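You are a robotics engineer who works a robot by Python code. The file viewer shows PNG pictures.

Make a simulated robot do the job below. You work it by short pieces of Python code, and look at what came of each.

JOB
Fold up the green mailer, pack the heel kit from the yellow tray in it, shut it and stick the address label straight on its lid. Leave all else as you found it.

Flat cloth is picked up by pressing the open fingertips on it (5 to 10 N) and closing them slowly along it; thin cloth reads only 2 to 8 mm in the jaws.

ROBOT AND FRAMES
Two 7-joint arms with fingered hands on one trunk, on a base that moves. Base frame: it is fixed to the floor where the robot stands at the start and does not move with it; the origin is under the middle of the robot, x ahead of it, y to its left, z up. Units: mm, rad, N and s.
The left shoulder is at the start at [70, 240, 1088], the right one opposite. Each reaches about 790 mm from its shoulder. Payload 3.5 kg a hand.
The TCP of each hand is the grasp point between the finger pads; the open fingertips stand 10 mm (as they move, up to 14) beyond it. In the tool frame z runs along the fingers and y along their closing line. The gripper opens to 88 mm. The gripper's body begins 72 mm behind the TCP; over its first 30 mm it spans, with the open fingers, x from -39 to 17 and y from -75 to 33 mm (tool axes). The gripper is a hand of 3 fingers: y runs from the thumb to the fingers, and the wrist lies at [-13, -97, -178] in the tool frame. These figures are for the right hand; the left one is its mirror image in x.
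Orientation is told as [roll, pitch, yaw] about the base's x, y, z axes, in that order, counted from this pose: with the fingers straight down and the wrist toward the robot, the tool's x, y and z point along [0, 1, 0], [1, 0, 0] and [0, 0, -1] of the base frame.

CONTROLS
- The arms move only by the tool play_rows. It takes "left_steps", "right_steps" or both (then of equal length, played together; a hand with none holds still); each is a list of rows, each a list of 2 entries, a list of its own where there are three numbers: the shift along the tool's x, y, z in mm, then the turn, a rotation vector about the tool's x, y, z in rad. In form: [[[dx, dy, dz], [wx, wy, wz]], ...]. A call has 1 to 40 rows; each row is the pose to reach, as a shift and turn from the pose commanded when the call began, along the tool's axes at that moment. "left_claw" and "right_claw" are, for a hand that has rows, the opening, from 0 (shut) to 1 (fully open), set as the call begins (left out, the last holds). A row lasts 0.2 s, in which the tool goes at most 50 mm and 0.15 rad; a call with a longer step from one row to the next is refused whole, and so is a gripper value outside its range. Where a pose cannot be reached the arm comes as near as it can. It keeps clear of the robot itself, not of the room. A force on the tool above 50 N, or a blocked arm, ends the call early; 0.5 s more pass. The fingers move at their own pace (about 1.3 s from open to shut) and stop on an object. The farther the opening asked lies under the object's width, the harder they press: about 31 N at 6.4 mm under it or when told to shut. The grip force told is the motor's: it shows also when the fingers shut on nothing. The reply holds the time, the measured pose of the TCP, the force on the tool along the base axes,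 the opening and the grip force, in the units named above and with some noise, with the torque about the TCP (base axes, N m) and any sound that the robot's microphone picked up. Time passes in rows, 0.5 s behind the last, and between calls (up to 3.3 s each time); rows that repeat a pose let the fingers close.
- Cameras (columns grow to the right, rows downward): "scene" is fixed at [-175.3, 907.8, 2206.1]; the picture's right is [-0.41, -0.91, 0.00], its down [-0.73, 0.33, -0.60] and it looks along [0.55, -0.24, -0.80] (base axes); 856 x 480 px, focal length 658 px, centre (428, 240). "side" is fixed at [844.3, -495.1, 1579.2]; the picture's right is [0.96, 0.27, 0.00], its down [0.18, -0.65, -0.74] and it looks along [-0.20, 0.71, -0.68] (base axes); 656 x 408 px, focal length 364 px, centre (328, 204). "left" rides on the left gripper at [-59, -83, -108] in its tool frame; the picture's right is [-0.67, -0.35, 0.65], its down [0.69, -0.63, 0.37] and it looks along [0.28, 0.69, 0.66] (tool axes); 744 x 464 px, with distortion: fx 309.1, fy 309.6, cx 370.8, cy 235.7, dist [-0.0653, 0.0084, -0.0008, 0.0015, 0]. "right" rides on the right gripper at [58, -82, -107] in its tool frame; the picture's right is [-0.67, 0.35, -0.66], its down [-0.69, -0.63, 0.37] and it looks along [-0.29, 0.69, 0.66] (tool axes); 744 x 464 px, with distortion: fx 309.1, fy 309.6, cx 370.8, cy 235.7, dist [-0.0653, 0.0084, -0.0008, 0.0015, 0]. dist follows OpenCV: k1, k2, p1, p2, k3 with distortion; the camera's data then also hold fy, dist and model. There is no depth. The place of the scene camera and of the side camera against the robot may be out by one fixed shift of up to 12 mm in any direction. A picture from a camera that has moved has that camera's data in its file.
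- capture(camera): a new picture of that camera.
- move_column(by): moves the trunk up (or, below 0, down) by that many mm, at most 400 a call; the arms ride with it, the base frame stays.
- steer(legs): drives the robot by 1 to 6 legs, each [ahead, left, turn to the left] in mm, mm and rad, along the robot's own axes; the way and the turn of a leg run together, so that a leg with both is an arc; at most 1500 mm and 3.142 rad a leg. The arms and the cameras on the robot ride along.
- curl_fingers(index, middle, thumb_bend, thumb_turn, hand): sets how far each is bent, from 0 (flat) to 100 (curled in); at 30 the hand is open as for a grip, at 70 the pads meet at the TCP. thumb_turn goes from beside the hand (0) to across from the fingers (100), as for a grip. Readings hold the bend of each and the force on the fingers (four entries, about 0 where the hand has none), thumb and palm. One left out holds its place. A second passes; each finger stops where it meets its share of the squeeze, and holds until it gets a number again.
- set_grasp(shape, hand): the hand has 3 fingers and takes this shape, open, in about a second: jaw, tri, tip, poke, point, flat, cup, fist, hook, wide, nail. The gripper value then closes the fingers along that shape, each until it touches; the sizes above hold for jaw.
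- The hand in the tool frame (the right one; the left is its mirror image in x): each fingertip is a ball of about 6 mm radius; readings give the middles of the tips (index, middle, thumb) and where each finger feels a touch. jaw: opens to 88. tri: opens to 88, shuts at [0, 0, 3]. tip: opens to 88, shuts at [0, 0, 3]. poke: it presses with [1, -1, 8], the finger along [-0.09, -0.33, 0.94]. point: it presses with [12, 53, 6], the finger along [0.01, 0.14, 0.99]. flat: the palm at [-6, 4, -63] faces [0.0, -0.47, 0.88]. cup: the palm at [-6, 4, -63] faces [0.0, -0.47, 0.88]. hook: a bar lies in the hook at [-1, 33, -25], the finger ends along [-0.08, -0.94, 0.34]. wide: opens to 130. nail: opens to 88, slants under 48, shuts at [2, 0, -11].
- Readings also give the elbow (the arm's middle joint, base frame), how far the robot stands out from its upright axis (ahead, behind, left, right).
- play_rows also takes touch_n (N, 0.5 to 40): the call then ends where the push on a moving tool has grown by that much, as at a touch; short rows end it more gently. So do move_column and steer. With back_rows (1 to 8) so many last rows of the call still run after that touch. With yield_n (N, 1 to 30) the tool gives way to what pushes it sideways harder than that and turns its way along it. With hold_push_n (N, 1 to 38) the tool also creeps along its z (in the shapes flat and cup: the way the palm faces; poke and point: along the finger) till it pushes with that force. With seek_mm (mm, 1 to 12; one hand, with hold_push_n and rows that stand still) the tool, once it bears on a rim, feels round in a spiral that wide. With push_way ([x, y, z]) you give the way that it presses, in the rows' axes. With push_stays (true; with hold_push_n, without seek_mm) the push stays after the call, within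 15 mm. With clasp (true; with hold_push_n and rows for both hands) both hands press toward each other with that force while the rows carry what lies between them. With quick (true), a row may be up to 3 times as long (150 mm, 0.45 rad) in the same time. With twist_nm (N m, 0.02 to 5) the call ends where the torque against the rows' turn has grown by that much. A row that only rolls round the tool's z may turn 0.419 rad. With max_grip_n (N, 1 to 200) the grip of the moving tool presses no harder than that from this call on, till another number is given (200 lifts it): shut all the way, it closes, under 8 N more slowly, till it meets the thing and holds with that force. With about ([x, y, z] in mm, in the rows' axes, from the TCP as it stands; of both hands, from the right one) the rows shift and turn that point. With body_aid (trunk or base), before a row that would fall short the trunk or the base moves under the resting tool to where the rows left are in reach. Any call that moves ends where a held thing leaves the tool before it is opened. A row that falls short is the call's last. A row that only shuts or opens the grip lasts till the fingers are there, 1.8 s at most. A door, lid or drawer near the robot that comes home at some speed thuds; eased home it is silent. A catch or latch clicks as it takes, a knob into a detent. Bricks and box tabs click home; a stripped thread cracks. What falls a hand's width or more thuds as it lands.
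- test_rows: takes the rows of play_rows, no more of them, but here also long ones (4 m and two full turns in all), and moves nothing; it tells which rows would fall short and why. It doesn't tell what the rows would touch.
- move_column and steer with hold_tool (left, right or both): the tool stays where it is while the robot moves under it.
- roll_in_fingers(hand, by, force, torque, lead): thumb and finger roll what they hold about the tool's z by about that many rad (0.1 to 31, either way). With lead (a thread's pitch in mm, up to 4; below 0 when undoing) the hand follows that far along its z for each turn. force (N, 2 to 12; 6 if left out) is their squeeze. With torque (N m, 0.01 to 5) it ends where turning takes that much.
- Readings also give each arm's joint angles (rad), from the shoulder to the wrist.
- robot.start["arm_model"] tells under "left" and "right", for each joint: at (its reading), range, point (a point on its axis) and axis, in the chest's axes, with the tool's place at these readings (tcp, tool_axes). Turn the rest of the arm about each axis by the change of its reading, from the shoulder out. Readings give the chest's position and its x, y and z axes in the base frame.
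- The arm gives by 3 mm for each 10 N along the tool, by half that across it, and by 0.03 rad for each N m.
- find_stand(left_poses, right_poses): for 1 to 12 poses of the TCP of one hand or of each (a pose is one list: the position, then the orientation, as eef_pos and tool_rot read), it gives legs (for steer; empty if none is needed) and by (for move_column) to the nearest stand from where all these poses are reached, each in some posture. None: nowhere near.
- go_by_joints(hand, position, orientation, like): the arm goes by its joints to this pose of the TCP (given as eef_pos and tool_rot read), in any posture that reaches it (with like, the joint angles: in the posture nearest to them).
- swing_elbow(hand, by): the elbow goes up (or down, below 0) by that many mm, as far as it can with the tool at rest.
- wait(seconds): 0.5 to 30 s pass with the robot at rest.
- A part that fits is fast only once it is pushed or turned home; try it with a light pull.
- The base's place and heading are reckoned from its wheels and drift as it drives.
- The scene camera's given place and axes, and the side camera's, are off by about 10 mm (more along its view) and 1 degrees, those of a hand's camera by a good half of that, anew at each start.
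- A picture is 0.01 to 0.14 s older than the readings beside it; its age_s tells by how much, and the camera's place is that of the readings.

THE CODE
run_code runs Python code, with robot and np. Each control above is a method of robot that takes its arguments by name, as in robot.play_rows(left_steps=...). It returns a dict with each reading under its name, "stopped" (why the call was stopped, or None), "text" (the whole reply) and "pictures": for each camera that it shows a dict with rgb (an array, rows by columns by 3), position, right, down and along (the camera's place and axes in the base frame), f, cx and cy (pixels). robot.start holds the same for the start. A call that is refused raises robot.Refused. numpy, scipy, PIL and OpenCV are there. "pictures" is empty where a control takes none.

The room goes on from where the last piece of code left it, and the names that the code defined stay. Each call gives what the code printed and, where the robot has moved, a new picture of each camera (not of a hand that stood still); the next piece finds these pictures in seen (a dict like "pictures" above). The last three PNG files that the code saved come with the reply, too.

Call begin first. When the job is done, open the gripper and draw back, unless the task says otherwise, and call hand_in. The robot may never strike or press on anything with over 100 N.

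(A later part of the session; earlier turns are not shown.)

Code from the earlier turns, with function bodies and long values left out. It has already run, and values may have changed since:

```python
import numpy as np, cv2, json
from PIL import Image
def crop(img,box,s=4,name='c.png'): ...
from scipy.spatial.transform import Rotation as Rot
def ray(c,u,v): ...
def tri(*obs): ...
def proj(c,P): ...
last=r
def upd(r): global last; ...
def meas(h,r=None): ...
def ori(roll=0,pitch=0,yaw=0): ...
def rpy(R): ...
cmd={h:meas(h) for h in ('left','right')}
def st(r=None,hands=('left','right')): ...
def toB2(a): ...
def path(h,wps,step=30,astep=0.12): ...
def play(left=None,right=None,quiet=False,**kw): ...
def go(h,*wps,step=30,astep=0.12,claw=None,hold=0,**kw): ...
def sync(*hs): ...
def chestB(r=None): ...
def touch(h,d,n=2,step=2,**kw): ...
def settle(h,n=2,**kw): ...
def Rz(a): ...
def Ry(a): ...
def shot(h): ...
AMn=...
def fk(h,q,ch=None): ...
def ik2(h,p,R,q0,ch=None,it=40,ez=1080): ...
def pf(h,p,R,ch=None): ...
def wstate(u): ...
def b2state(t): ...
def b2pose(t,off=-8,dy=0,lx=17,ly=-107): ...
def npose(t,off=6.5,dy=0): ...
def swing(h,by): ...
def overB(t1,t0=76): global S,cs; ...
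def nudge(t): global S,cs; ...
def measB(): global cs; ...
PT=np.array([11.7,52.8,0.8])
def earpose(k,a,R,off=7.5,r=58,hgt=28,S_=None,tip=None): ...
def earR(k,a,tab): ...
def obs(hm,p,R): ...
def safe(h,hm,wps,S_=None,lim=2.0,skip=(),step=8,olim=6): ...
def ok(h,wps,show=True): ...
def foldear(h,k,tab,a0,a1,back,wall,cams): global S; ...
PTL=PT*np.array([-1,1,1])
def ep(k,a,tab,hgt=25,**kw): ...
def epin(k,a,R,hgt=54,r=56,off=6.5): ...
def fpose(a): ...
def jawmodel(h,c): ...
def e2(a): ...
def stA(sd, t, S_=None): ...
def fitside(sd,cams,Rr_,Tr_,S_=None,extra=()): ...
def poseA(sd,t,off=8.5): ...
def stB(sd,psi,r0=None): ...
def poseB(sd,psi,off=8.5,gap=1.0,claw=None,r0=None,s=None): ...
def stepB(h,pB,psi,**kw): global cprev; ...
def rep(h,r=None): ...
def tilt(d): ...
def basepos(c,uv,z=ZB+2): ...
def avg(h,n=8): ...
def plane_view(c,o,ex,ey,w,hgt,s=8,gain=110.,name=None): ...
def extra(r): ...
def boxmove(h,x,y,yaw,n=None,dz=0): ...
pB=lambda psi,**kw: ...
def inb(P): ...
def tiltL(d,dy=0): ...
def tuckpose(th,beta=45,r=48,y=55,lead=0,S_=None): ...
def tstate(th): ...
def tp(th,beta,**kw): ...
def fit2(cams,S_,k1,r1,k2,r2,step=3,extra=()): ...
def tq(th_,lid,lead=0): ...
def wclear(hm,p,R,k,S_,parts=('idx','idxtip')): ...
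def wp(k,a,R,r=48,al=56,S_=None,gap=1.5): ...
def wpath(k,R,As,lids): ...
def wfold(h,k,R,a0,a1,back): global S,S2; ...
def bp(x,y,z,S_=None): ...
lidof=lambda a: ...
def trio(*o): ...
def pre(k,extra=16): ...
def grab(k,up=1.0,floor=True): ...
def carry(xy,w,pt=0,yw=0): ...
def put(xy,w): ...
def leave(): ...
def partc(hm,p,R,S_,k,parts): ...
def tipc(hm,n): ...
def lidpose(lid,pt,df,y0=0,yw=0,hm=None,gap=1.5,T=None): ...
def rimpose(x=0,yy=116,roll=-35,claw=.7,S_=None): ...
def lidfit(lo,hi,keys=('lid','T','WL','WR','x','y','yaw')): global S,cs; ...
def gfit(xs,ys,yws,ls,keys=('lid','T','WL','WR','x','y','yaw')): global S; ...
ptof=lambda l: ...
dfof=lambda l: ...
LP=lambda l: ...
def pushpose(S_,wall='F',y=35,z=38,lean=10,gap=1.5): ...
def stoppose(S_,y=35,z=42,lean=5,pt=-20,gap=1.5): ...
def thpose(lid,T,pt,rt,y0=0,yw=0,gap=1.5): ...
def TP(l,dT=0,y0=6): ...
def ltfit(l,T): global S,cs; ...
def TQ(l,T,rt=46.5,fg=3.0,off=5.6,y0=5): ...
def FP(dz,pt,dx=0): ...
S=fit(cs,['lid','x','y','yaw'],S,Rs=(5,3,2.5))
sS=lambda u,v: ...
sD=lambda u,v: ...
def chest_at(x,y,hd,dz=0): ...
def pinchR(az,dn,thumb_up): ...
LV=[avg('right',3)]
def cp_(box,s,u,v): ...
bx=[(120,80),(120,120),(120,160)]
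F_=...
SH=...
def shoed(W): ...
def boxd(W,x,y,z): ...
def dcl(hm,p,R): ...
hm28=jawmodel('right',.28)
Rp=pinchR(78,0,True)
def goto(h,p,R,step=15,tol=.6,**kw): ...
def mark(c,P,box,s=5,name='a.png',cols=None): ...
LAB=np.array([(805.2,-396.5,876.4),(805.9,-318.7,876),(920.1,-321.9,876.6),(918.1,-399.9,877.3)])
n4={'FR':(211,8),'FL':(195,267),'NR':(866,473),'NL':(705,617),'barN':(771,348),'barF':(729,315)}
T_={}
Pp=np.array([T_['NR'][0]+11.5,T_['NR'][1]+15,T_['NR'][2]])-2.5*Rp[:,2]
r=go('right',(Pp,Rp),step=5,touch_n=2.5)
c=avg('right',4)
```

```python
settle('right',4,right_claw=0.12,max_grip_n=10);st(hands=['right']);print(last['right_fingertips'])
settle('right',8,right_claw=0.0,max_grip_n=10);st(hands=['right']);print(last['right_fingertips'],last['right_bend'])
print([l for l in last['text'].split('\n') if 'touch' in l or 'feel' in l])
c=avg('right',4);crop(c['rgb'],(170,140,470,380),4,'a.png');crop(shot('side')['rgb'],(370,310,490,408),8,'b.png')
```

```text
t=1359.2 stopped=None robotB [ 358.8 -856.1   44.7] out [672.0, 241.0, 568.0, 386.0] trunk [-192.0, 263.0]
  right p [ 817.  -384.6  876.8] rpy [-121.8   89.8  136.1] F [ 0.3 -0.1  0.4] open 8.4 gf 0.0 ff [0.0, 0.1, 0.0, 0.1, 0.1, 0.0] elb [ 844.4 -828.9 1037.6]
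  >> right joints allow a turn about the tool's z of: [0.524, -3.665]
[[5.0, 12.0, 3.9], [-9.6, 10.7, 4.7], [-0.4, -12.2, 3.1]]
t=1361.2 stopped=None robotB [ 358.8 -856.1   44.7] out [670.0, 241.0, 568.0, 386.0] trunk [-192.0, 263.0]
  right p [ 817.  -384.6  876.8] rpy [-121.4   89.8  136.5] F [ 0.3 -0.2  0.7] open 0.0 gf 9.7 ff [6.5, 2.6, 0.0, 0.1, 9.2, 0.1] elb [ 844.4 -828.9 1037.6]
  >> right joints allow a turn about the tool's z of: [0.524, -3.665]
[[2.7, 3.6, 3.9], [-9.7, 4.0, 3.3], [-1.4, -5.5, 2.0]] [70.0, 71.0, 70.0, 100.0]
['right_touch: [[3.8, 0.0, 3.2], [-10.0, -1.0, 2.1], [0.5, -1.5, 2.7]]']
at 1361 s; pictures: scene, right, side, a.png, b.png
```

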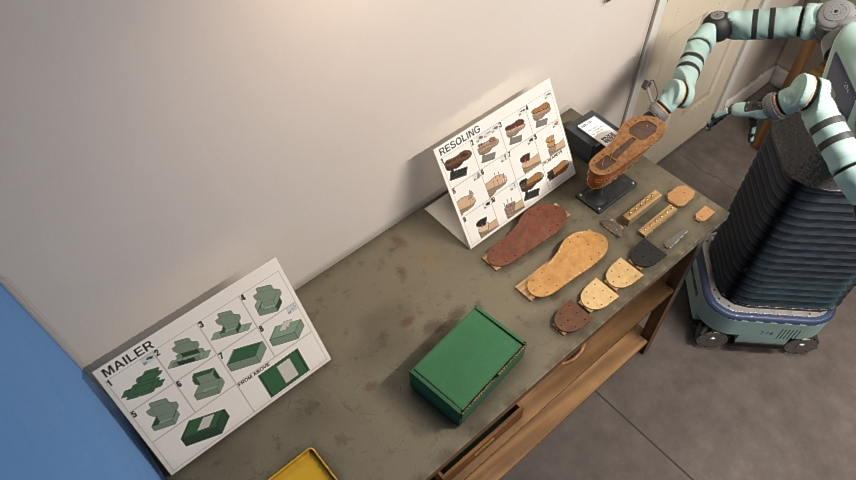

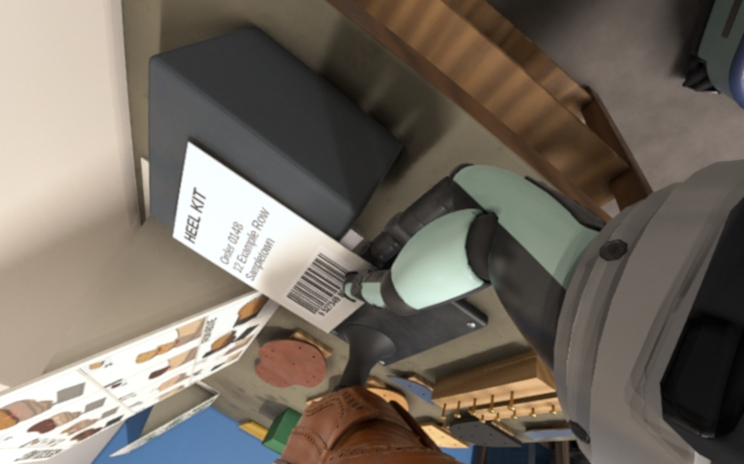

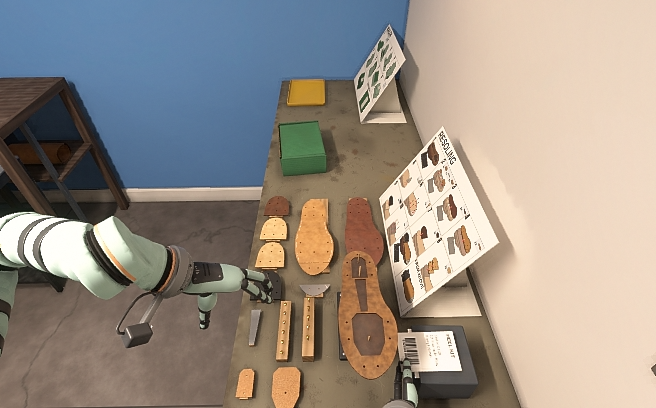

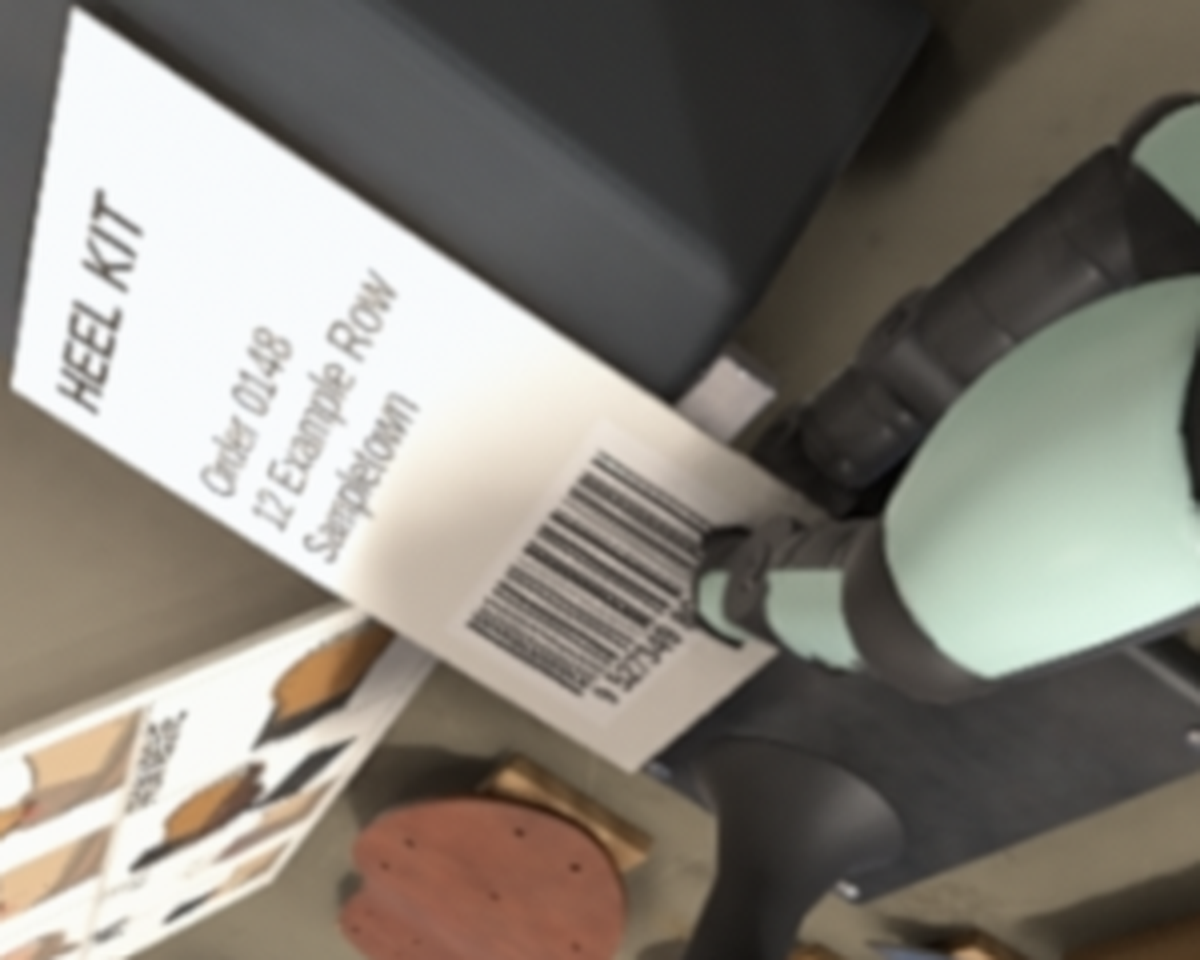

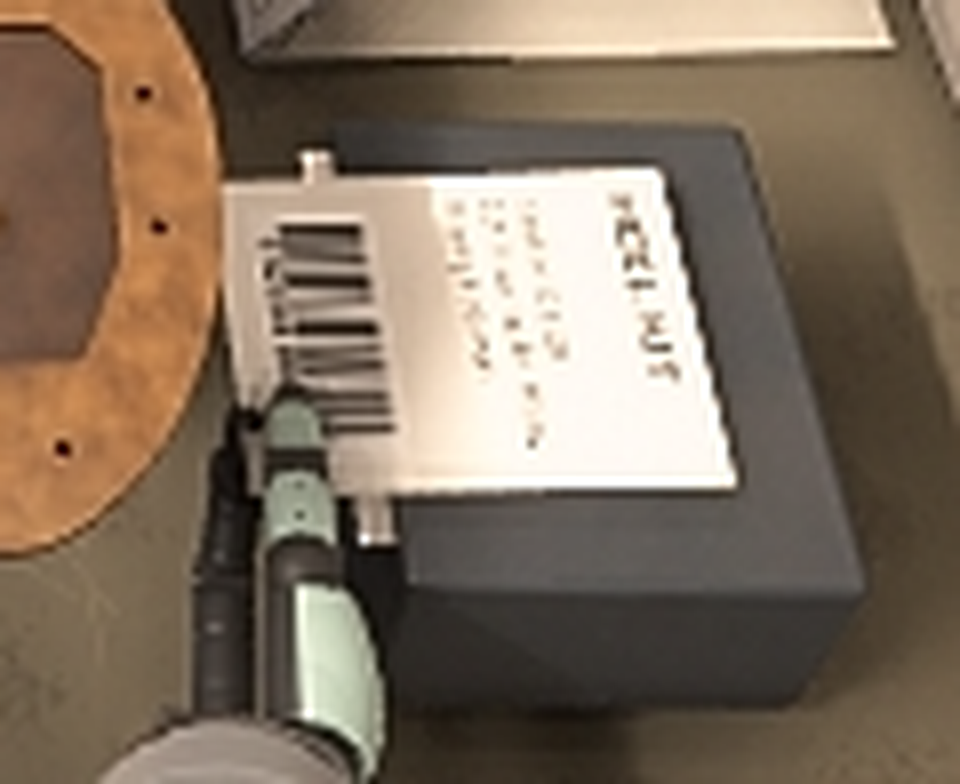

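```python
r=touch('right',[6,-4,14],n=3,step=2)
c1=avg('right',3)
if not r['stopped']:
    r=touch('right',[4,-30,10],n=3,step=5)
print(last['right_fingertips'])
c=avg('right',4);crop(c['rgb'],(140,120,470,380),4,'a.png');crop(shot('side')['rgb'],(370,310,490,408),8,'b.png')
```

```text
t=1363.2 stopped=None robotB [ 358.8 -856.1   44.7] out [671.0, 241.0, 567.0, 393.0] trunk [-192.0, 263.0]
  right p [ 823.5 -389.6  890.2] rpy [-117.3   89.7  140.7] F [ 0.4  0.1 -0.1] open 0.0 gf 10.4 ff [8.1, 2.2, 0.1, 0.0, 10.0, 0.0] elb [ 851.6 -831.1 1045.9]
  >> right joints allow a turn about the tool's z of: [0.524, -3.665]
t=1365.0 stopped=None robotB [ 358.8 -856.1   44.7] out [653.0, 241.0, 567.0, 422.0] trunk [-192.0, 263.0]
  right p [ 827.5 -419.9  901. ] rpy [-119.5   89.7  138.4] F [0.2 0.3 0.2] open 0.0 gf 9.9 ff [8.0, 2.1, 0.0, 0.0, 10.1, 0.0] elb [ 861.6 -863.8 1052.7]
  >> right joints allow a turn about the tool's z of: [0.698, -3.665]
[[3.3, 2.3, 2.7], [-9.6, 4.8, 3.4], [-1.4, -5.5, 2.0]]
at 1365 s; pictures: scene, right, side, a.png, b.png
```

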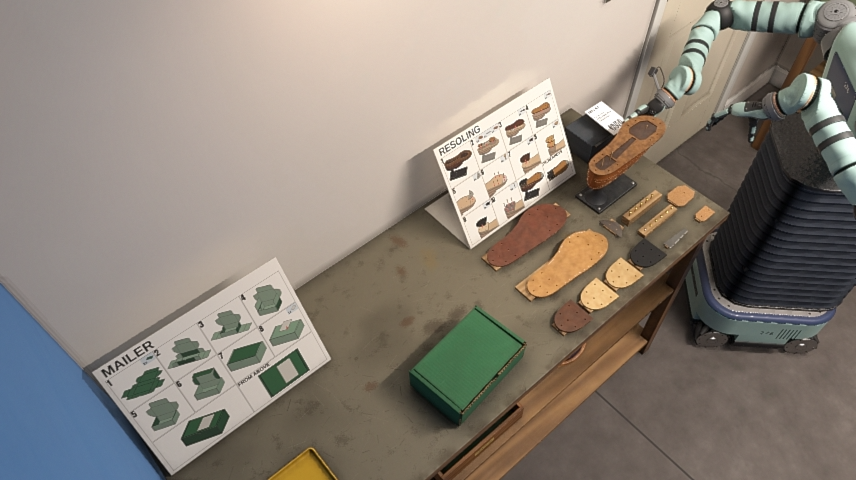

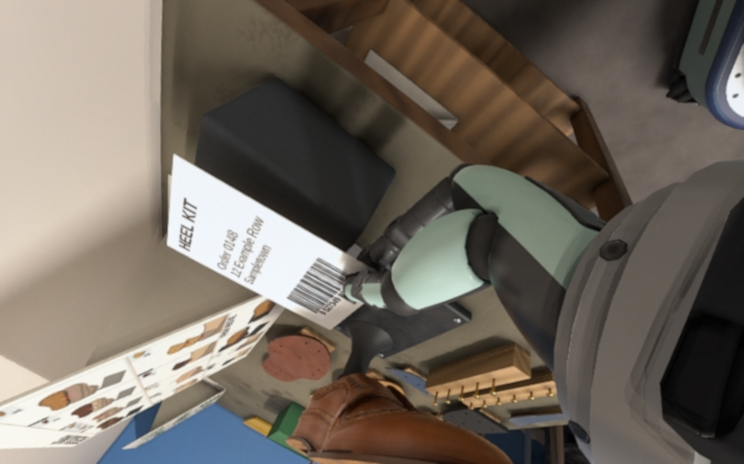

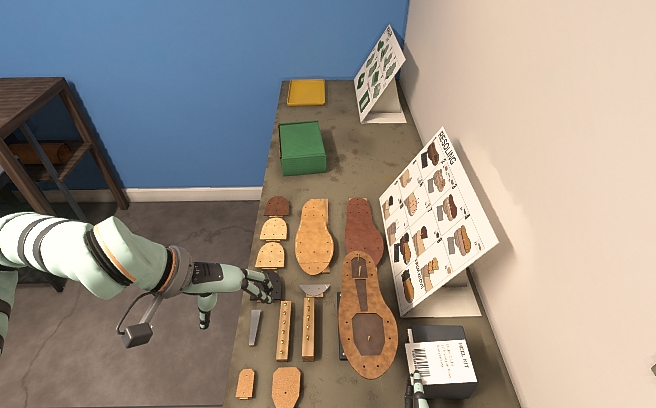

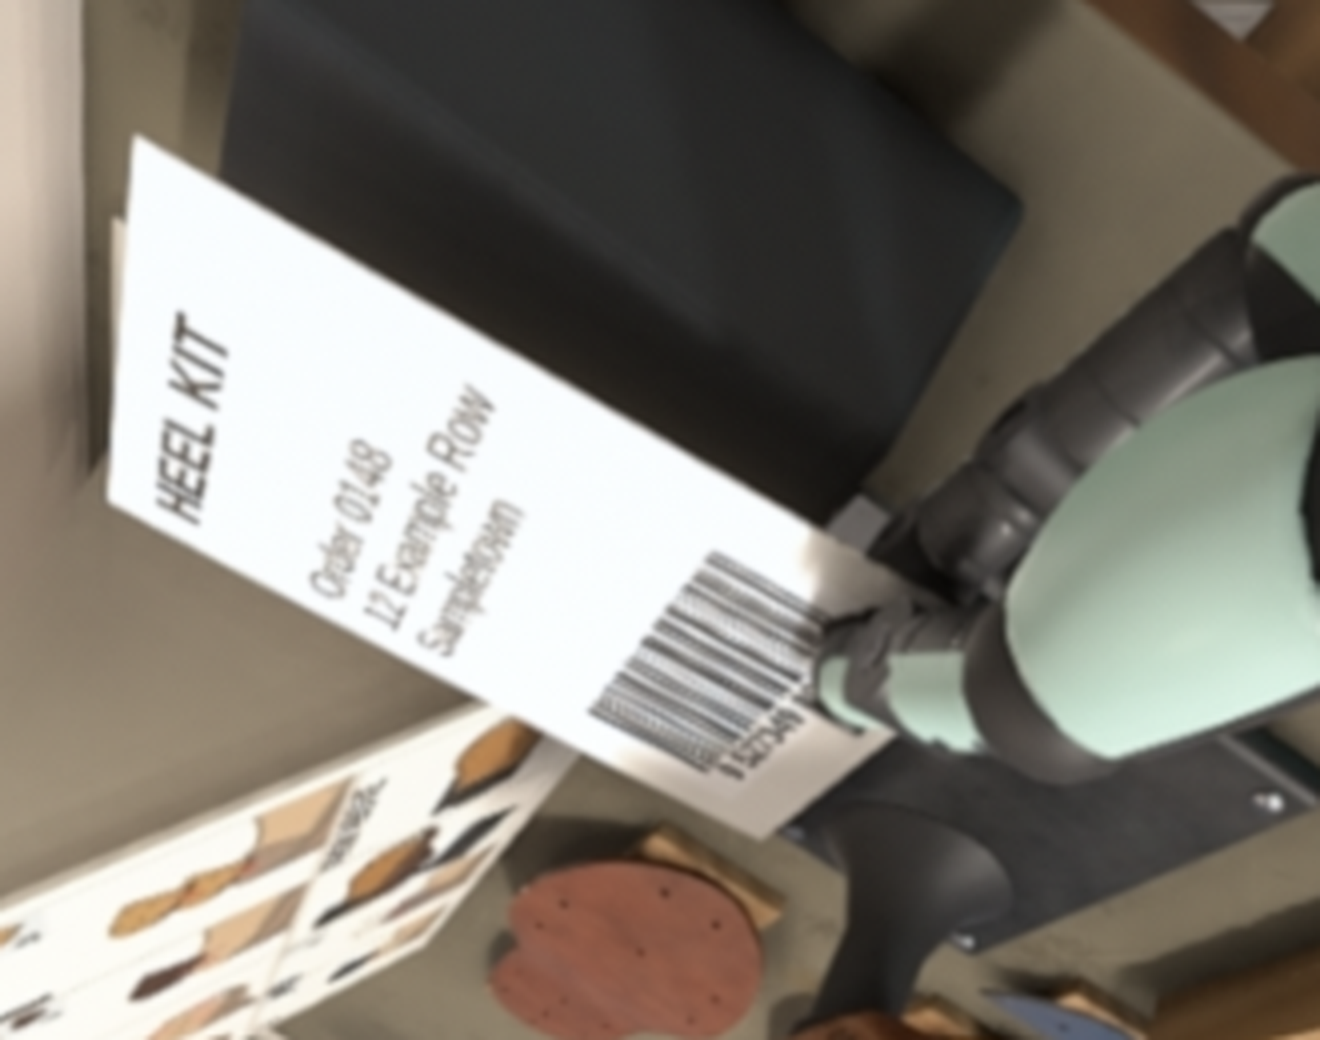

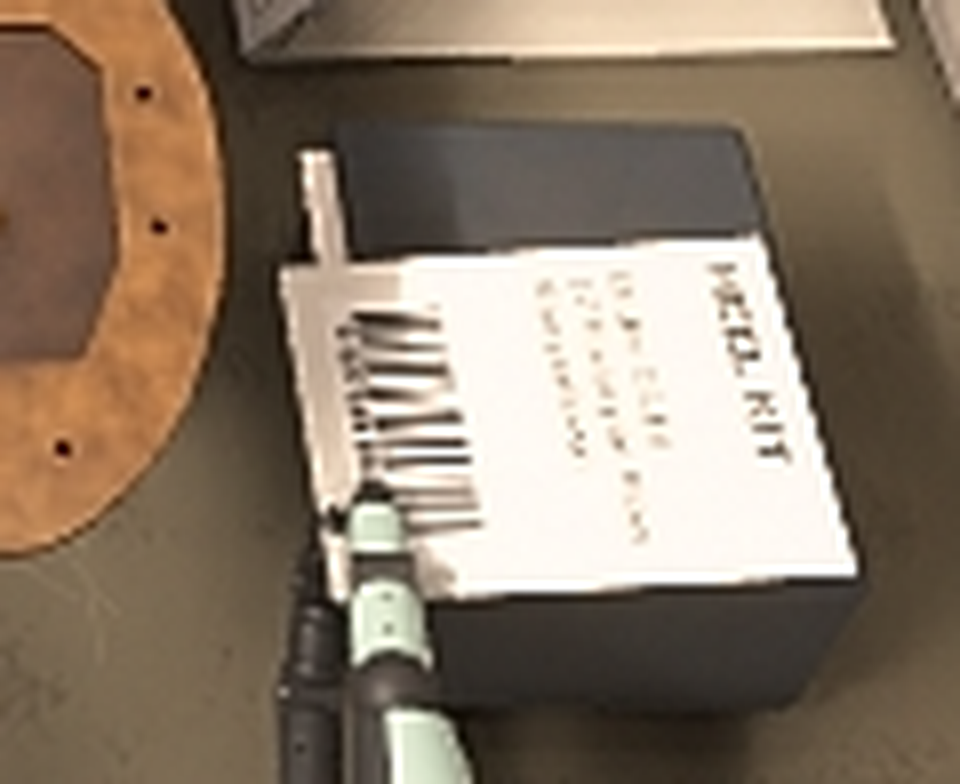

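```python
def labcorn(c,thr=200):
    im=np.asarray(c['rgb'],float);m=(im.min(2)>thr).astype(np.uint8);return m
for k in range(3):
    upd(robot.wait(seconds=1.5));print(last['clock'],last['right_fingertips'],last['right_finger forces'],last['right_bend'],last.get('right_touch'))
c2=avg('right',4);crop(c2['rgb'],(140,120,470,380),4,'a.png')
```

```text
1366.5 [[3.3, 2.3, 2.7], [-9.6, 4.8, 3.4], [-1.4, -5.5, 2.0]] [8.0, 2.1, 0.0, 0.0, 10.2, 0.0] [70.0, 70.0, 70.0, 100.0] [[3.7, -1.1, 3.0], [-8.8, -0.9, 2.8], [-0.6, -0.6, 3.1]]
1368.0 [[4.0, 0.1, 3.4], [-9.6, 4.8, 3.4], [-0.7, -6.2, 2.1]] [8.4, 2.4, 0.1, 0.1, 10.9, 0.1] [70.0, 70.0, 70.0, 100.0] [[4.1, -2.4, 3.3], [-10.4, -0.5, 4.1], [0.0, -1.8, 1.9]]
1369.5 [[5.2, 0.6, 3.5], [-9.6, 4.8, 3.4], [0.2, -6.0, 2.4]] [7.2, 3.1, 0.0, 0.0, 10.4, 0.0] [70.0, 70.0, 70.0, 100.0] [[4.7, -1.9, 2.8], [-10.3, 0.0, 3.2], [1.2, -2.2, 1.6]]
at 1370 s; pictures: scene, side, a.png
```

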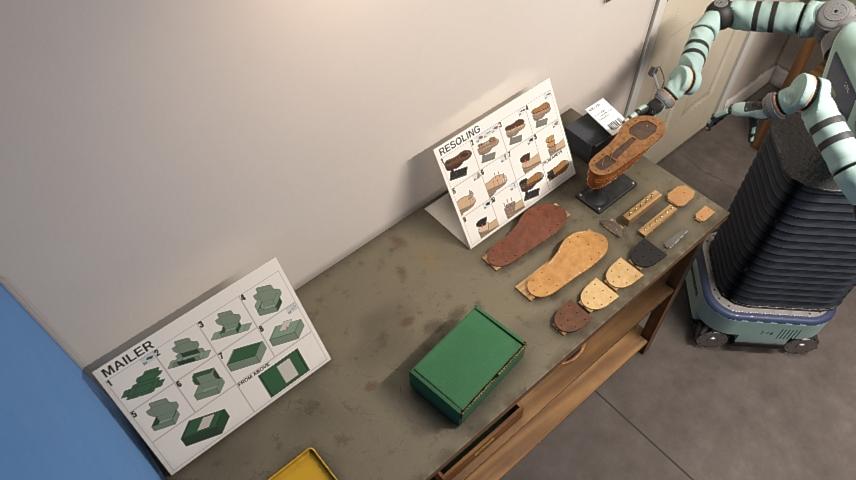

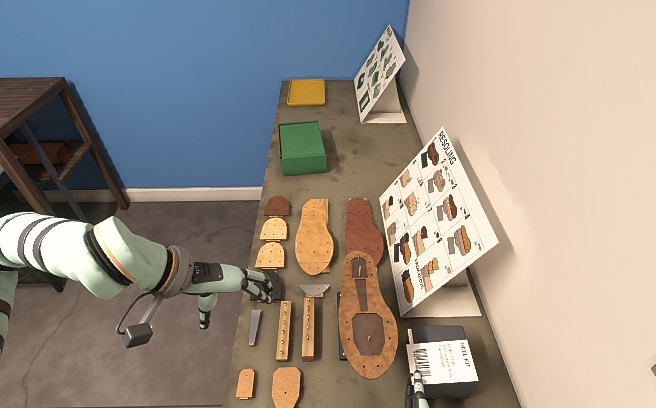

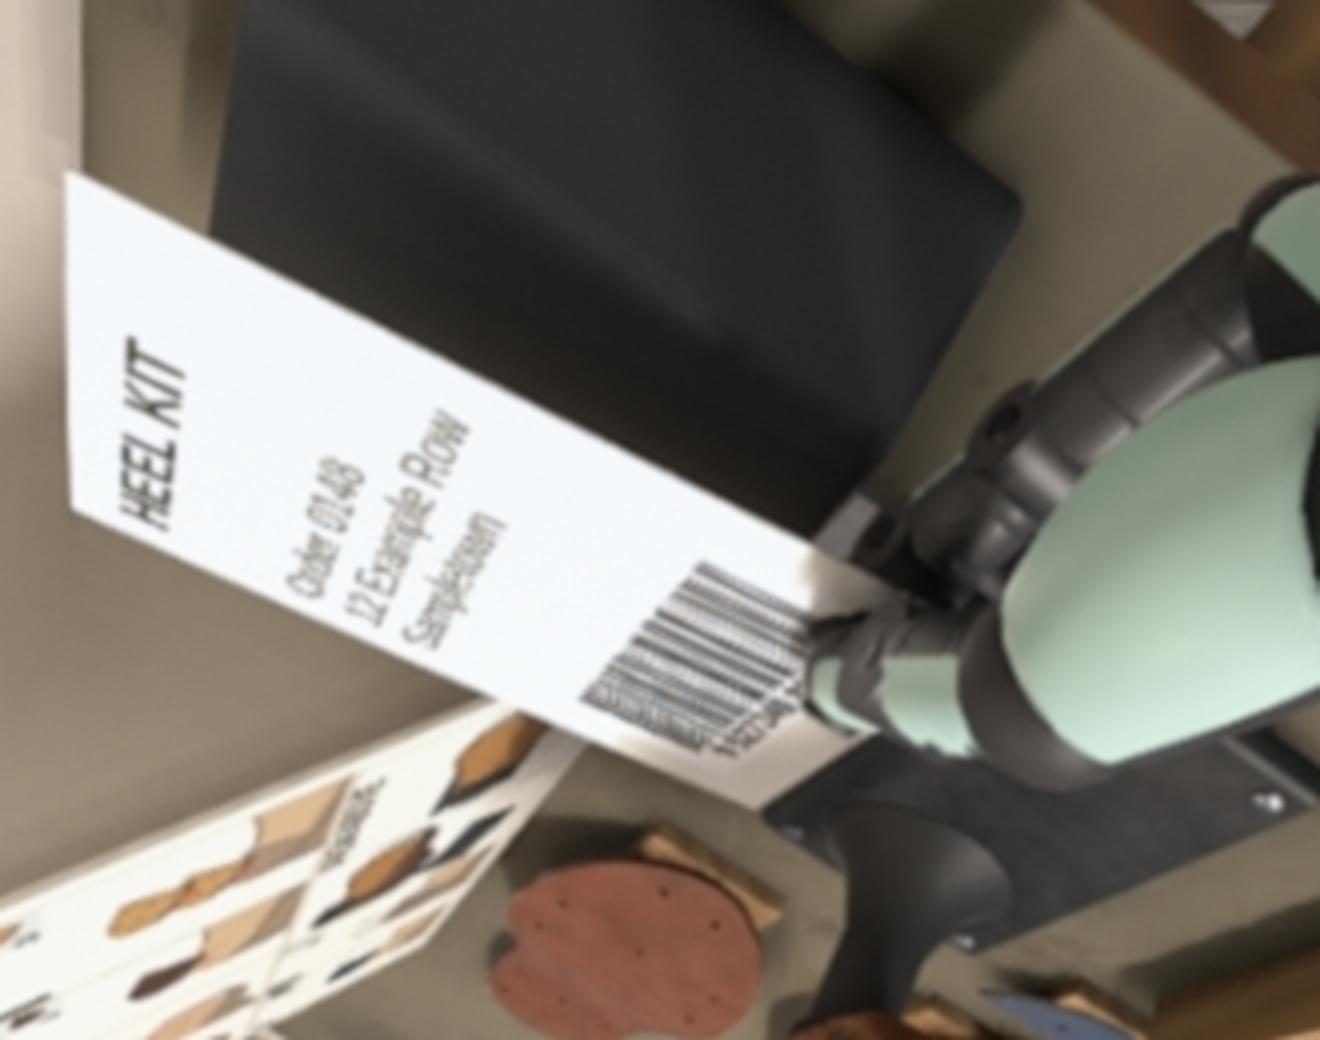

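```python
from scipy.optimize import least_squares
from scipy.ndimage import map_coordinates,gaussian_filter
LW,LL=76.,114.
def labpts(x,dim=None):  # x: centre(3), rotvec(3); label frame: x long (near->far), y left, z up
    L,W=dim or (LL,LW);R=Rot.from_rotvec(x[3:6]).as_matrix()
    return x[:3]+np.array([[-L/2,-W/2,0],[-L/2,W/2,0],[L/2,W/2,0],[L/2,-W/2,0]])@R.T  # NR NL FL FR
def ledges(c,C,rng=4,n=24,thr=9):
    im=gaussian_filter(np.asarray(c['rgb'],float)[...,[0,2]].mean(2),.5);out=[];qc=proj(c,C.mean(0)[None])[0]
    for i in range(4):
        a,b=C[i],C[(i+1)%4]
        for t in np.linspace(.05,.95,n):
            q=proj(c,np.array([a+(b-a)*t,a+(b-a)*(t+.01)]));d=q[1]-q[0];nn=np.array([d[1],-d[0]])/np.linalg.norm(d)
            if nn@(q[0]-qc)<0: nn=-nn
            s=np.arange(-rng-2,rng+2.01,.25);P=q[0]+s[:,None]*nn
            if P.min()<1 or P[:,0].max()>im.shape[1]-2 or P[:,1].max()>im.shape[0]-2: continue
            v=map_coordinates(im,[P[:,1],P[:,0]],order=3);g=-np.gradient(v,.25);g[:8]=0;g[-8:]=0;k=g.argmax()
            if g[k]<thr or k<=8 or k>=len(s)-9: continue
            ins=P[k-8];col=np.asarray(c['rgb'])[int(round(ins[1])),int(round(ins[0]))].astype(float)
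            if col.min()<110 or col[1]-col[0]>14: continue
            w=g[k-3:k+4];out.append((i,*(P[k-3:k+4]*w[:,None]).sum(0)/w.sum()))
    return out
def labfit(cams,x0,rngs=(10,5,3,2),free=False,pri=None):
    x=np.r_[x0[:6],LL,LW]
    for rg in rngs:
        E=[]
        for c in cams:
            for i,u,v in ledges(c,labpts(x,tuple(x[6:8])),rg):
                o,d=ray(c,u,v);E.append((i,o,d,c['f']))
        I=np.array([e[0] for e in E]);O=np.array([e[1] for e in E]);D=np.array([e[2] for e in E]);Fo=np.array([e[3] for e in E])
        def res(x):
            C=labpts(x,tuple(x[6:8]));A=C[I];B=C[(I+1)%4];N=np.cross(A-O,B-O);N/=np.linalg.norm(N,axis=1)[:,None]
            r=np.r_[(N*D).sum(1)*Fo,(x[6:8]-[LL,LW])*(.05 if free else 30)]
            return r if pri is None else np.r_[r,pri(x)]
        s=least_squares(res,x,loss='soft_l1',f_scale=.4,x_scale=[1,1,1,.01,.01,.01,1,1]);x=s.x
    return x,np.median(np.abs(s.fun[:len(E)])),np.bincount(I,minlength=4)
# size from the views on the dispenser
x0=np.array([862.5,-359.5,877,0,0,-.015]);xd,e,n=labfit(LV[1:5],x0,(4,3,2),free=True);print(xd,np.degrees(xd[3:6]),e,n)
def intool(x,h='right',pose=None):
    p,R=pose or meas(h);return np.r_[R.T@(x[:3]-p),Rot.from_matrix(R.T@Rot.from_rotvec(x[3:6]).as_matrix()).as_rotvec()]
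def toworld(y,p,R): return np.r_[p+R@y[:3],Rot.from_matrix(R@Rot.from_rotvec(y[3:6]).as_matrix()).as_rotvec()]
def pnp(c,px,x0):
    def res(x):
        q=proj(c,labpts(x));return np.concatenate([q[i]-np.array(v) for i,v in px.items()])
    return least_squares(res,x0[:6],x_scale=[1,1,1,.01,.01,.01]).x
b0=(140,120)
x1=pnp(c2,{1:cp_(b0,4,760,812),2:cp_(b0,4,71,509),3:cp_(b0,4,66,168)},np.array([870,-395,915,0,-.25,0]))
x2,e,n=labfit([c2],x1,(4,3,2));print(x1,x2,np.degrees(x2[3:6]),e,n)
```

```text
[ 862.6 -358.8  876.9    0.     0.    -0.   114.3   76.5] [ 0.2  0.3 -0.8] 0.42896234939174505 [95 96 96 96]
[ 870.1 -394.5  911.2   -0.    -0.2   -0. ] [ 870.8 -393.8  910.7   -0.    -0.2   -0.   114.    76. ] [ -1.  -11.2  -1.1] 0.030231523857281797 [15 24 24 20]
at 1370 s; pictures: none, as the robot has not moved
```

```python
YL=intool(x2)
def labnow(n=2,cams=('right',),verbose=True):
    global YL
    cs=[avg(h,n) for h in cams];x,e,nn=labfit(cs,toworld(YL,*meas('right')));YL=intool(x)
    C=labpts(YL);Rl=Rot.from_rotvec(YL[3:]).as_matrix();tp=Rl.T@(np.array([0,-1,3.])-YL[:3])
    if verbose: print('t',last['clock'],'world',x[:3],Rot.from_rotvec(x[3:6]).as_euler('xyz',degrees=True),'pinch in label',tp+[57,38,0],'e',round(e,2),nn,last['right_finger forces'][:2])
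    return x[:6]
labnow()
for k in range(4):
    upd(robot.wait(seconds=1.5));labnow()
print(last['right_fingertips'])
```

```text
t 1369.5 world [ 870.8 -393.8  910.7] [ -0.9 -11.2  -1. ] pinch in label [13.7 14.4 -0.8] e 0.03 [15 24 24 20] [7.2, 3.1]
t 1371.0 world [ 870.8 -393.5  909.3] [-0.8 -9.5 -0.8] pinch in label [13.8 14.3 -0.5] e 0.03 [15 24 24 20] [7.3, 2.7]
t 1372.5 world [ 870.8 -393.5  909. ] [-0.7 -9.3 -0.7] pinch in label [13.8 14.3 -0.5] e 0.04 [15 24 24 20] [7.1, 2.7]
t 1374.0 world [ 871.9 -393.7  908.4] [-0.6 -8.5 -0.9] pinch in label [13.  14.4 -0.3] e 0.01 [14 24 24 20] [7.9, 3.1]
t 1375.5 world [ 872.  -393.6  907.9] [-0.5 -7.7 -0.6] pinch in label [12.8 14.4 -0.2] e 0.04 [15 24 24 20] [7.7, 3.1]
[[5.9, 1.5, 2.8], [-8.8, 4.7, 3.4], [1.1, -5.8, 1.4]]
at 1376 s; pictures: scene, side
```

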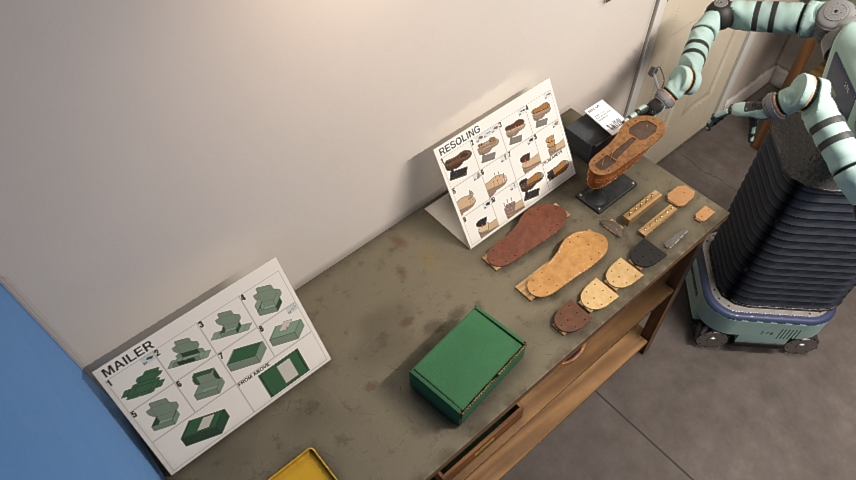

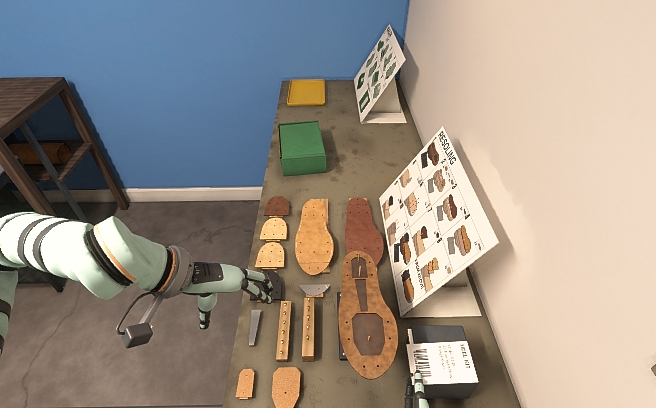

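```python
sync()
w=[(np.array([830,-540,925.]),Rp),(np.array([825,-590,1070.]),Rp)];assert ok('right',path('right',w,30,.1))
r=go('right',*w,step=15,hold=1);labnow()
if not r['stopped']:
    upd(robot.steer(legs=[[-226,208,0],[0,0,-np.radians(44.5)]]));sync();st();labnow()
```

```text
t=1380.7 stopped=None robotB [ 358.8 -856.1   44.7] out [534.0, 241.0, 567.0, 552.0] trunk [-192.0, 263.0]
  right p [ 824.8 -587.4 1069.5] rpy [ 46.4  89.7 -55.7] F [ 0.9 -0.2 -1. ] open 0.0 gf 9.9 ff [7.2, 3.2, 0.0, 0.0, 10.5, 0.0] elb [  874.7 -1026.4  1181.5]
  >> right joints allow a turn about the tool's z of: [4.014, -3.316]
t 1380.7 world [ 869.9 -562.2 1075.2] [ 1.  -4.6  0.4] pinch in label [12.2 16.1 -0.7] e 0.15 [16 22 24 20] [7.2, 3.2]
t=1384.7 stopped=None robotB [  56.7 -871.8    0.6] out [533.0, 263.0, 566.0, 552.0] trunk [-192.0, 262.0]
  left p [ 500.6 -660.7 1090.7] rpy [  0.2  -4.8 -19.5] F [0.1 0.4 0.4] open 87.2 gf 0.1 ff [0.1, 0.1, 0.1, 0.0, 0.1, 0.0] elb [ 273.  -367.3 1173.4]
  right p [  577.7 -1004.3  1068.9] rpy [ 47.   89.8 -99.2] F [0.3 0.2 0. ] open 0.0 gf 10.2 ff [8.0, 2.9, 0.0, 0.1, 10.8, 0.0] elb [  305.5 -1354.8  1183. ]
t 1384.7 world [  627.9 -1017.2  1077.4] [ -0.2  -6.7 -44. ] pinch in label [12.  15.4 -2.3] e 0.03 [16 24 24 20] [8.0, 2.9]
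at 1385 s; pictures: scene, right, left, side
```

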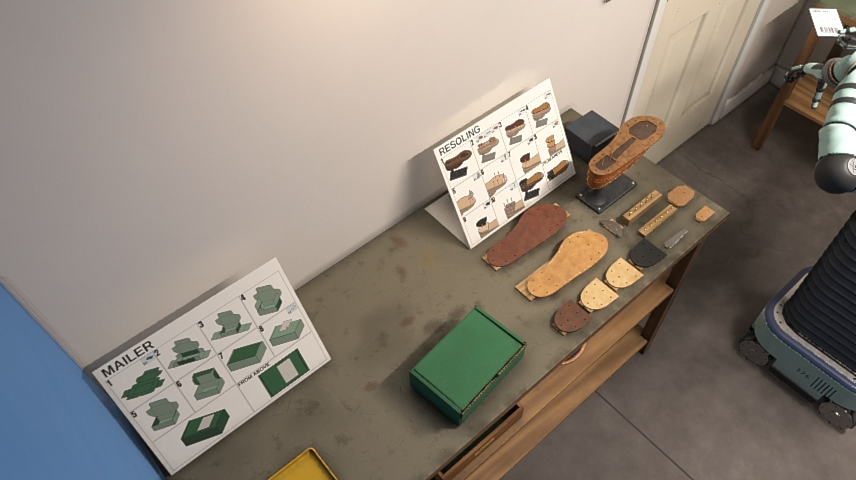

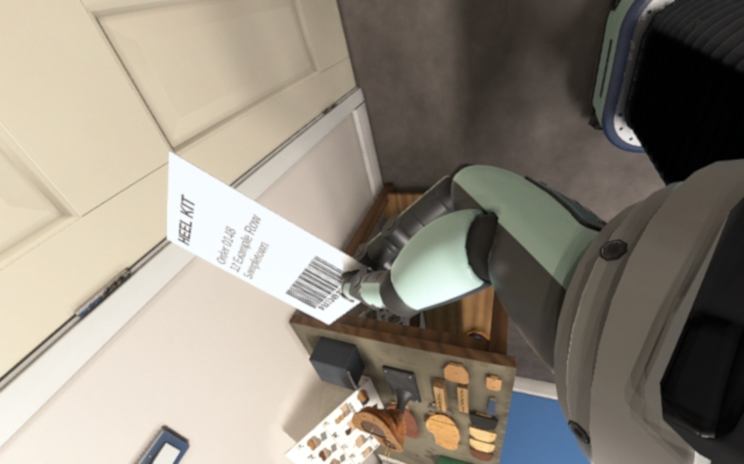

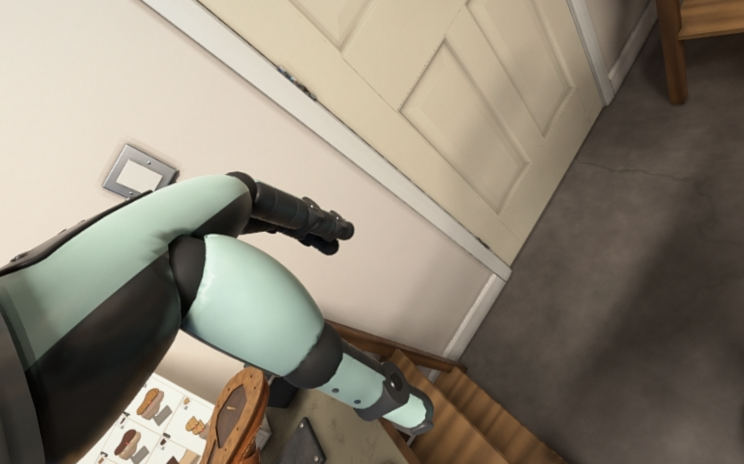

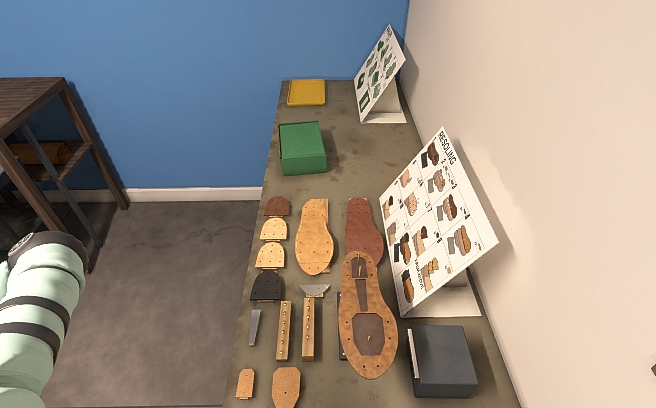

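```python
print(PT,PTL)
def place(beta,lift=0,S_=None,xf=57.,yc=0.,dyaw=0.,Y=None):
    S_=S_ or S;Y=YL if Y is None else Y
    Rb=Rz(S_['yaw']);Rl=Rb@Rz(dyaw)@Ry(beta);zf=lidz(xf,S_)
    far=np.array([S_['x'],S_['y'],S_['z']])+Rb@np.array([xf,yc,zf+lift]);cen=far-Rl[:,0]*LL/2
    R=Rl@Rot.from_rotvec(Y[3:6]).as_matrix().T;return cen-R@Y[:3],R
def lidz(x,S_): return 73.5-(73-x)*np.tan(np.radians(S_['lid']+S_['B']-180))
print(Ry(18)[:,0],lidz(0,S))
p,R=place(18);print(p,rpy(R),R)
cp,cA=chestB();rb=toB2(last['robot x, y, heading'])
for stand in [(57,150,0),(57,250,0),(57,330,0),(20,200,0),(57,150,15),(57,80,20)]:
    ch=chest_at(*stand);q,e,mg,el=ik2('right',p,R,last['right_joint angles'],ch);print(stand,np.round(q,2),round(e,1),round(mg,2),el)
    for yaw in (-30,-60):
        q,e,mg,el=ik2('left',bp(50,10,80),ori(0,-10,yaw),last['left_joint angles'],ch);print('     L',yaw,np.round(q,2),round(e,1),round(mg,2),el)
```

```text
[11.7 52.8  0.8] [-11.7  52.8   0.8]
[ 1.   0.  -0.3] 71.70662367437104
[547.6 372.6 904. ] [ -77.7   65.4 -172.6] [[ 0.9 -0.4  0.1]
 [-0.1 -0.1  1. ]
 [-0.4 -0.9 -0.1]]
(57, 150, 0) [ 1.3  0.1 -0.9  1.2  1.9 -1.2 -3. ] 21.3 0.0 [414.3 -41.7 988.5]
     L -30 [ 1.   1.3 -0.9  1.8  1.4 -0.8  0.4] 0.0 0.72 [ 290.9  646.9 1078.6]
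     L -60 [ 1.   1.2 -0.8  1.5  2.2 -1.  -0.6] 0.0 0.63 [ 311.2  630.4 1058.4]
(57, 250, 0) [ 1.2  0.4 -0.9  1.5  2.  -1.3 -3. ] 17.7 0.0 [408.  -36.3 977.3]
     L -30 [ 1.2  1.2 -1.1  1.9  1.2 -0.9  0.9] 0.0 0.64 [ 344.   708.7 1077.8]
     L -60 [ 1.2  1.1 -1.   1.6  2.  -0.8 -0.3] 0.0 0.87 [ 349.4  701.9 1069. ]
(57, 330, 0) [ 1.   0.6 -0.7  1.6  2.1 -1.4 -3. ] 19.5 0.0 [380.9 -12.8 960.6]
     L -30 [ 1.3  1.  -1.2  1.9  1.1 -1.   1.1] 0.0 0.67 [ 387.8  740.2 1076.9]
     L -60 [ 1.3  1.  -1.2  1.6  1.8 -0.8 -0. ] 0.0 0.88 [ 385.4  742.5 1073.6]
(20, 200, 0) [ 1.2  0.2 -0.7  1.1  1.9 -1.5 -3. ] 30.1 0.0 [370.7  -6.6 972.1]
     L -30 [ 1.2  1.2 -1.1  1.7  1.4 -0.8  0.6] 0.0 0.83 [ 301.9  663.2 1077.8]
     L -60 [ 1.1  1.1 -0.9  1.4  2.2 -1.  -0.5] 0.0 0.69 [ 316.7  644.8 1057.7]
(57, 150, 15) [ 1.3  0.6 -1.1  1.6  2.  -0.9 -3. ] 0.0 0.0 [ 491.4  -75.3 1027.3]
     L -30 [ 1.3  0.9 -1.2  1.5  1.6 -0.8  0.3] 0.0 1.0 [ 277.9  625.2 1075.5]
     L -60 [ 1.3  0.8 -1.   1.1  2.2 -1.2 -0.6] 0.0 0.62 [ 300.7  594.9 1047.9]
(57, 80, 20) [ 1.4  0.6 -1.2  1.4  1.9 -0.8 -2.9] 0.0 0.06 [ 509.4  -79.  1033.2]
     L -30 [ 1.3  0.9 -1.1  1.3  1.9 -0.8 -0.1] 0.0 1.01 [ 252.2  558.1 1067.9]
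     L -60 [ 1.3  0.6 -0.7  0.8  2.2 -1.5 -0.7] 0.0 0.69 [ 296.9  497.8 1035.1]
at 1385 s; pictures: none, as the robot has not moved
```

```python
print(AMn['right']['lo'],AMn['right']['hi'],last['right_joint angles'])
res=[]
for hd in (0,15,25,35,45):
  for x in (30,90):
    if x>30 and hd>0: continue
    for y in (-50,50,150,250):
      for dz in (0,100):
        ch=chest_at(x,y,hd,dz)
        for ez in (1080,1250):
            q,e,mg,el=ik2('right',p,R,last['right_joint angles'],ch,ez=ez+dz)
            ql,e2,mg2,el2=ik2('left',bp(50,10,80),ori(0,-10,-25),last['left_joint angles'],ch)
            if e<2 and e2<2: res.append((round(min(mg,mg2),2),round(mg,2),(x,y,hd,dz,ez),np.round(q,2).tolist(),el))
for r_ in sorted(res,key=lambda r:-r[0])[:22]: print(r_)
pf('right',p,R,chest_at(80,250,0))
```

```text
[-1.2 -0.4 -2.6  0.  -2.9 -2.9 -3. ] [3.  2.6 2.6 2.5 2.9 2.9 3. ] [1.548, 1.466, -1.157, 2.367, 1.311, -0.997, -1.897]
(np.float64(0.27), np.float64(0.46), (30, 250, 35, 100, 1250), [1.53, 1.29, -2.11, 1.85, 0.47, 0.34, -2.03], array([ 529.9,   25.9, 1237.2]))
(np.float64(0.08), np.float64(0.08), (30, 150, 35, 0, 1080), [0.99, 1.14, -0.93, 1.86, 1.91, -0.77, -2.93], array([ 518.1,  -80. , 1040.6]))
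(np.float64(0.02), np.float64(0.02), (30, 50, 25, 0, 1080), [1.32, 0.58, -1.09, 1.34, 1.95, -0.87, -2.99], array([ 493.9,  -75.9, 1027. ]))
(np.float64(0.01), np.float64(0.01), (30, 150, 25, 0, 1080), [1.17, 0.88, -1.04, 1.67, 1.97, -0.86, -2.99], array([ 495.3,  -76.1, 1029.5]))
right [547.6 372.6 904. ] [ -77.7   65.4 -172.6]
     [1.73, 0.63, -1.73, 1.6, -0.67, 0.57, -0.86] 0.83 [ 467.9  -39.1 1135.4]
     [2.12, 0.44, -2.28, 1.59, -2.25, -0.63, 1.63] 0.28 [ 457.3   38.8 1223.6]
     [1.61, 0.64, -1.57, 1.6, 2.5, -0.66, 2.79] 0.21 [ 464.8  -51.3 1104.3]
at 1385 s; pictures: none, as the robot has not moved
```

```python
sync();pl,Rl_=cmd['left']
w=[(pl+[50,150,0],ori(0,-5,-20))];assert ok('left',w);go('left',*w)
upd(robot.steer(legs=[[0,1140,-np.radians(.6)]]));sync();st();labnow()
p,R=place(8,lift=150);p=p+[0,-50,0]
q,e,mg,el=ik2('right',p,R,[1.73,0.63,-1.73,1.6,-0.67,0.57,-0.86]);print(p,np.round(q,2),e,mg)
q0=np.array(last['right_joint angles'])
for t in np.linspace(0,1,9):
    pp,RR,P_,A=fk('right',q0+(q-q0)*t);xl=toworld(YL,pp,RR);print(pp,P_[3],Rot.from_rotvec(xl[3:]).as_euler('xyz',degrees=True),labpts(xl)[:,2].min())
```

```text
t=1386.4 stopped=None robotB [  56.7 -871.8    0.6] out [560.0, 263.0, 594.0, 551.0] trunk [-192.0, 262.0]
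  left p [ 551.7 -509.7 1090.2] rpy [ -0.1  -4.8 -20.3] F [ 0.6 -0.2 -0.2] open 87.2 gf 0.1 ff [0.1, 0.0, 0.1, 0.0, 0.0, 0.0] elb [ 195.9 -345.2 1189.4]
  >> left joints allow a turn about the tool's z of: [1.047, -1.571]
t=1392.3 stopped=None robotB [ 46.4 274.1   0.7] out [561.0, 263.0, 594.0, 552.0] trunk [-192.0, 262.0]
  left p [ 542.8  629.8 1090.4] rpy [ -0.1  -4.8 -20.1] F [-0.   0.2 -0.1] open 87.2 gf 0.1 ff [0.0, 0.0, 0.0, 0.1, 0.0, 0.1] elb [ 185.4  792.6 1190.8]
  right p [ 569.4  138.4 1069.9] rpy [ 46.9  89.7 -99.2] F [0.  0.7 0.5] open 0.0 gf 10.4 ff [7.9, 2.8, 0.1, 0.0, 10.6, 0.1] elb [ 301.8 -216.2 1181.3]
t 1392.3 world [ 619.6  124.1 1076.7] [  1.   -6.3 -44.7] pinch in label [11.4 15.8 -0.4] e 0.02 [16 24 20 20] [7.9, 2.8]
[ 543.8  322.6 1038.4] [ 1.8  1.  -1.5  1.8 -1.   0.8 -0.8] 3.404398402745937e-13 0.7585127375202849
[ 567.   136.4 1072.8] [ 300.5 -216.8 1181.1] [  1.3  -6.4 -44.5] 1072.5807190090893
[ 592.3  167.9 1111.3] [ 316.9 -206.  1179.1] [ 14.8  -2.8 -43.5] 1108.6915312120993
[ 602.1  201.4 1144.1] [ 332.7 -193.9 1177.9] [ 25.6  -0.2 -37.9] 1139.6074281334754
[ 598.4  235.9 1165.6] [ 347.7 -180.5 1177.4] [ 32.7   0.6 -29.1] 1158.6932613260394
[ 584.8  269.3 1171.4] [ 361.7 -166.  1177.6] [ 35.1   0.1 -18.6] 1164.8145835338603
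[ 566.8  298.5 1159.2] [ 374.6 -150.4 1178.5] [32.4 -0.2 -8. ] 1153.3811557517038
[ 550.3  319.5 1129.8] [ 386.5 -133.9 1179.9] [25.1  1.1  1. ] 1123.5750450737974
[ 541.2  328.4 1087.1] [ 397.2 -116.5 1181.9] [14.   4.1  6.7] 1077.789882158158
[ 543.8  322.6 1038.4] [ 406.5  -98.3 1184.3] [0.  8.  7.3] 1025.305787975801
at 1392 s; pictures: scene, right, left, side
```

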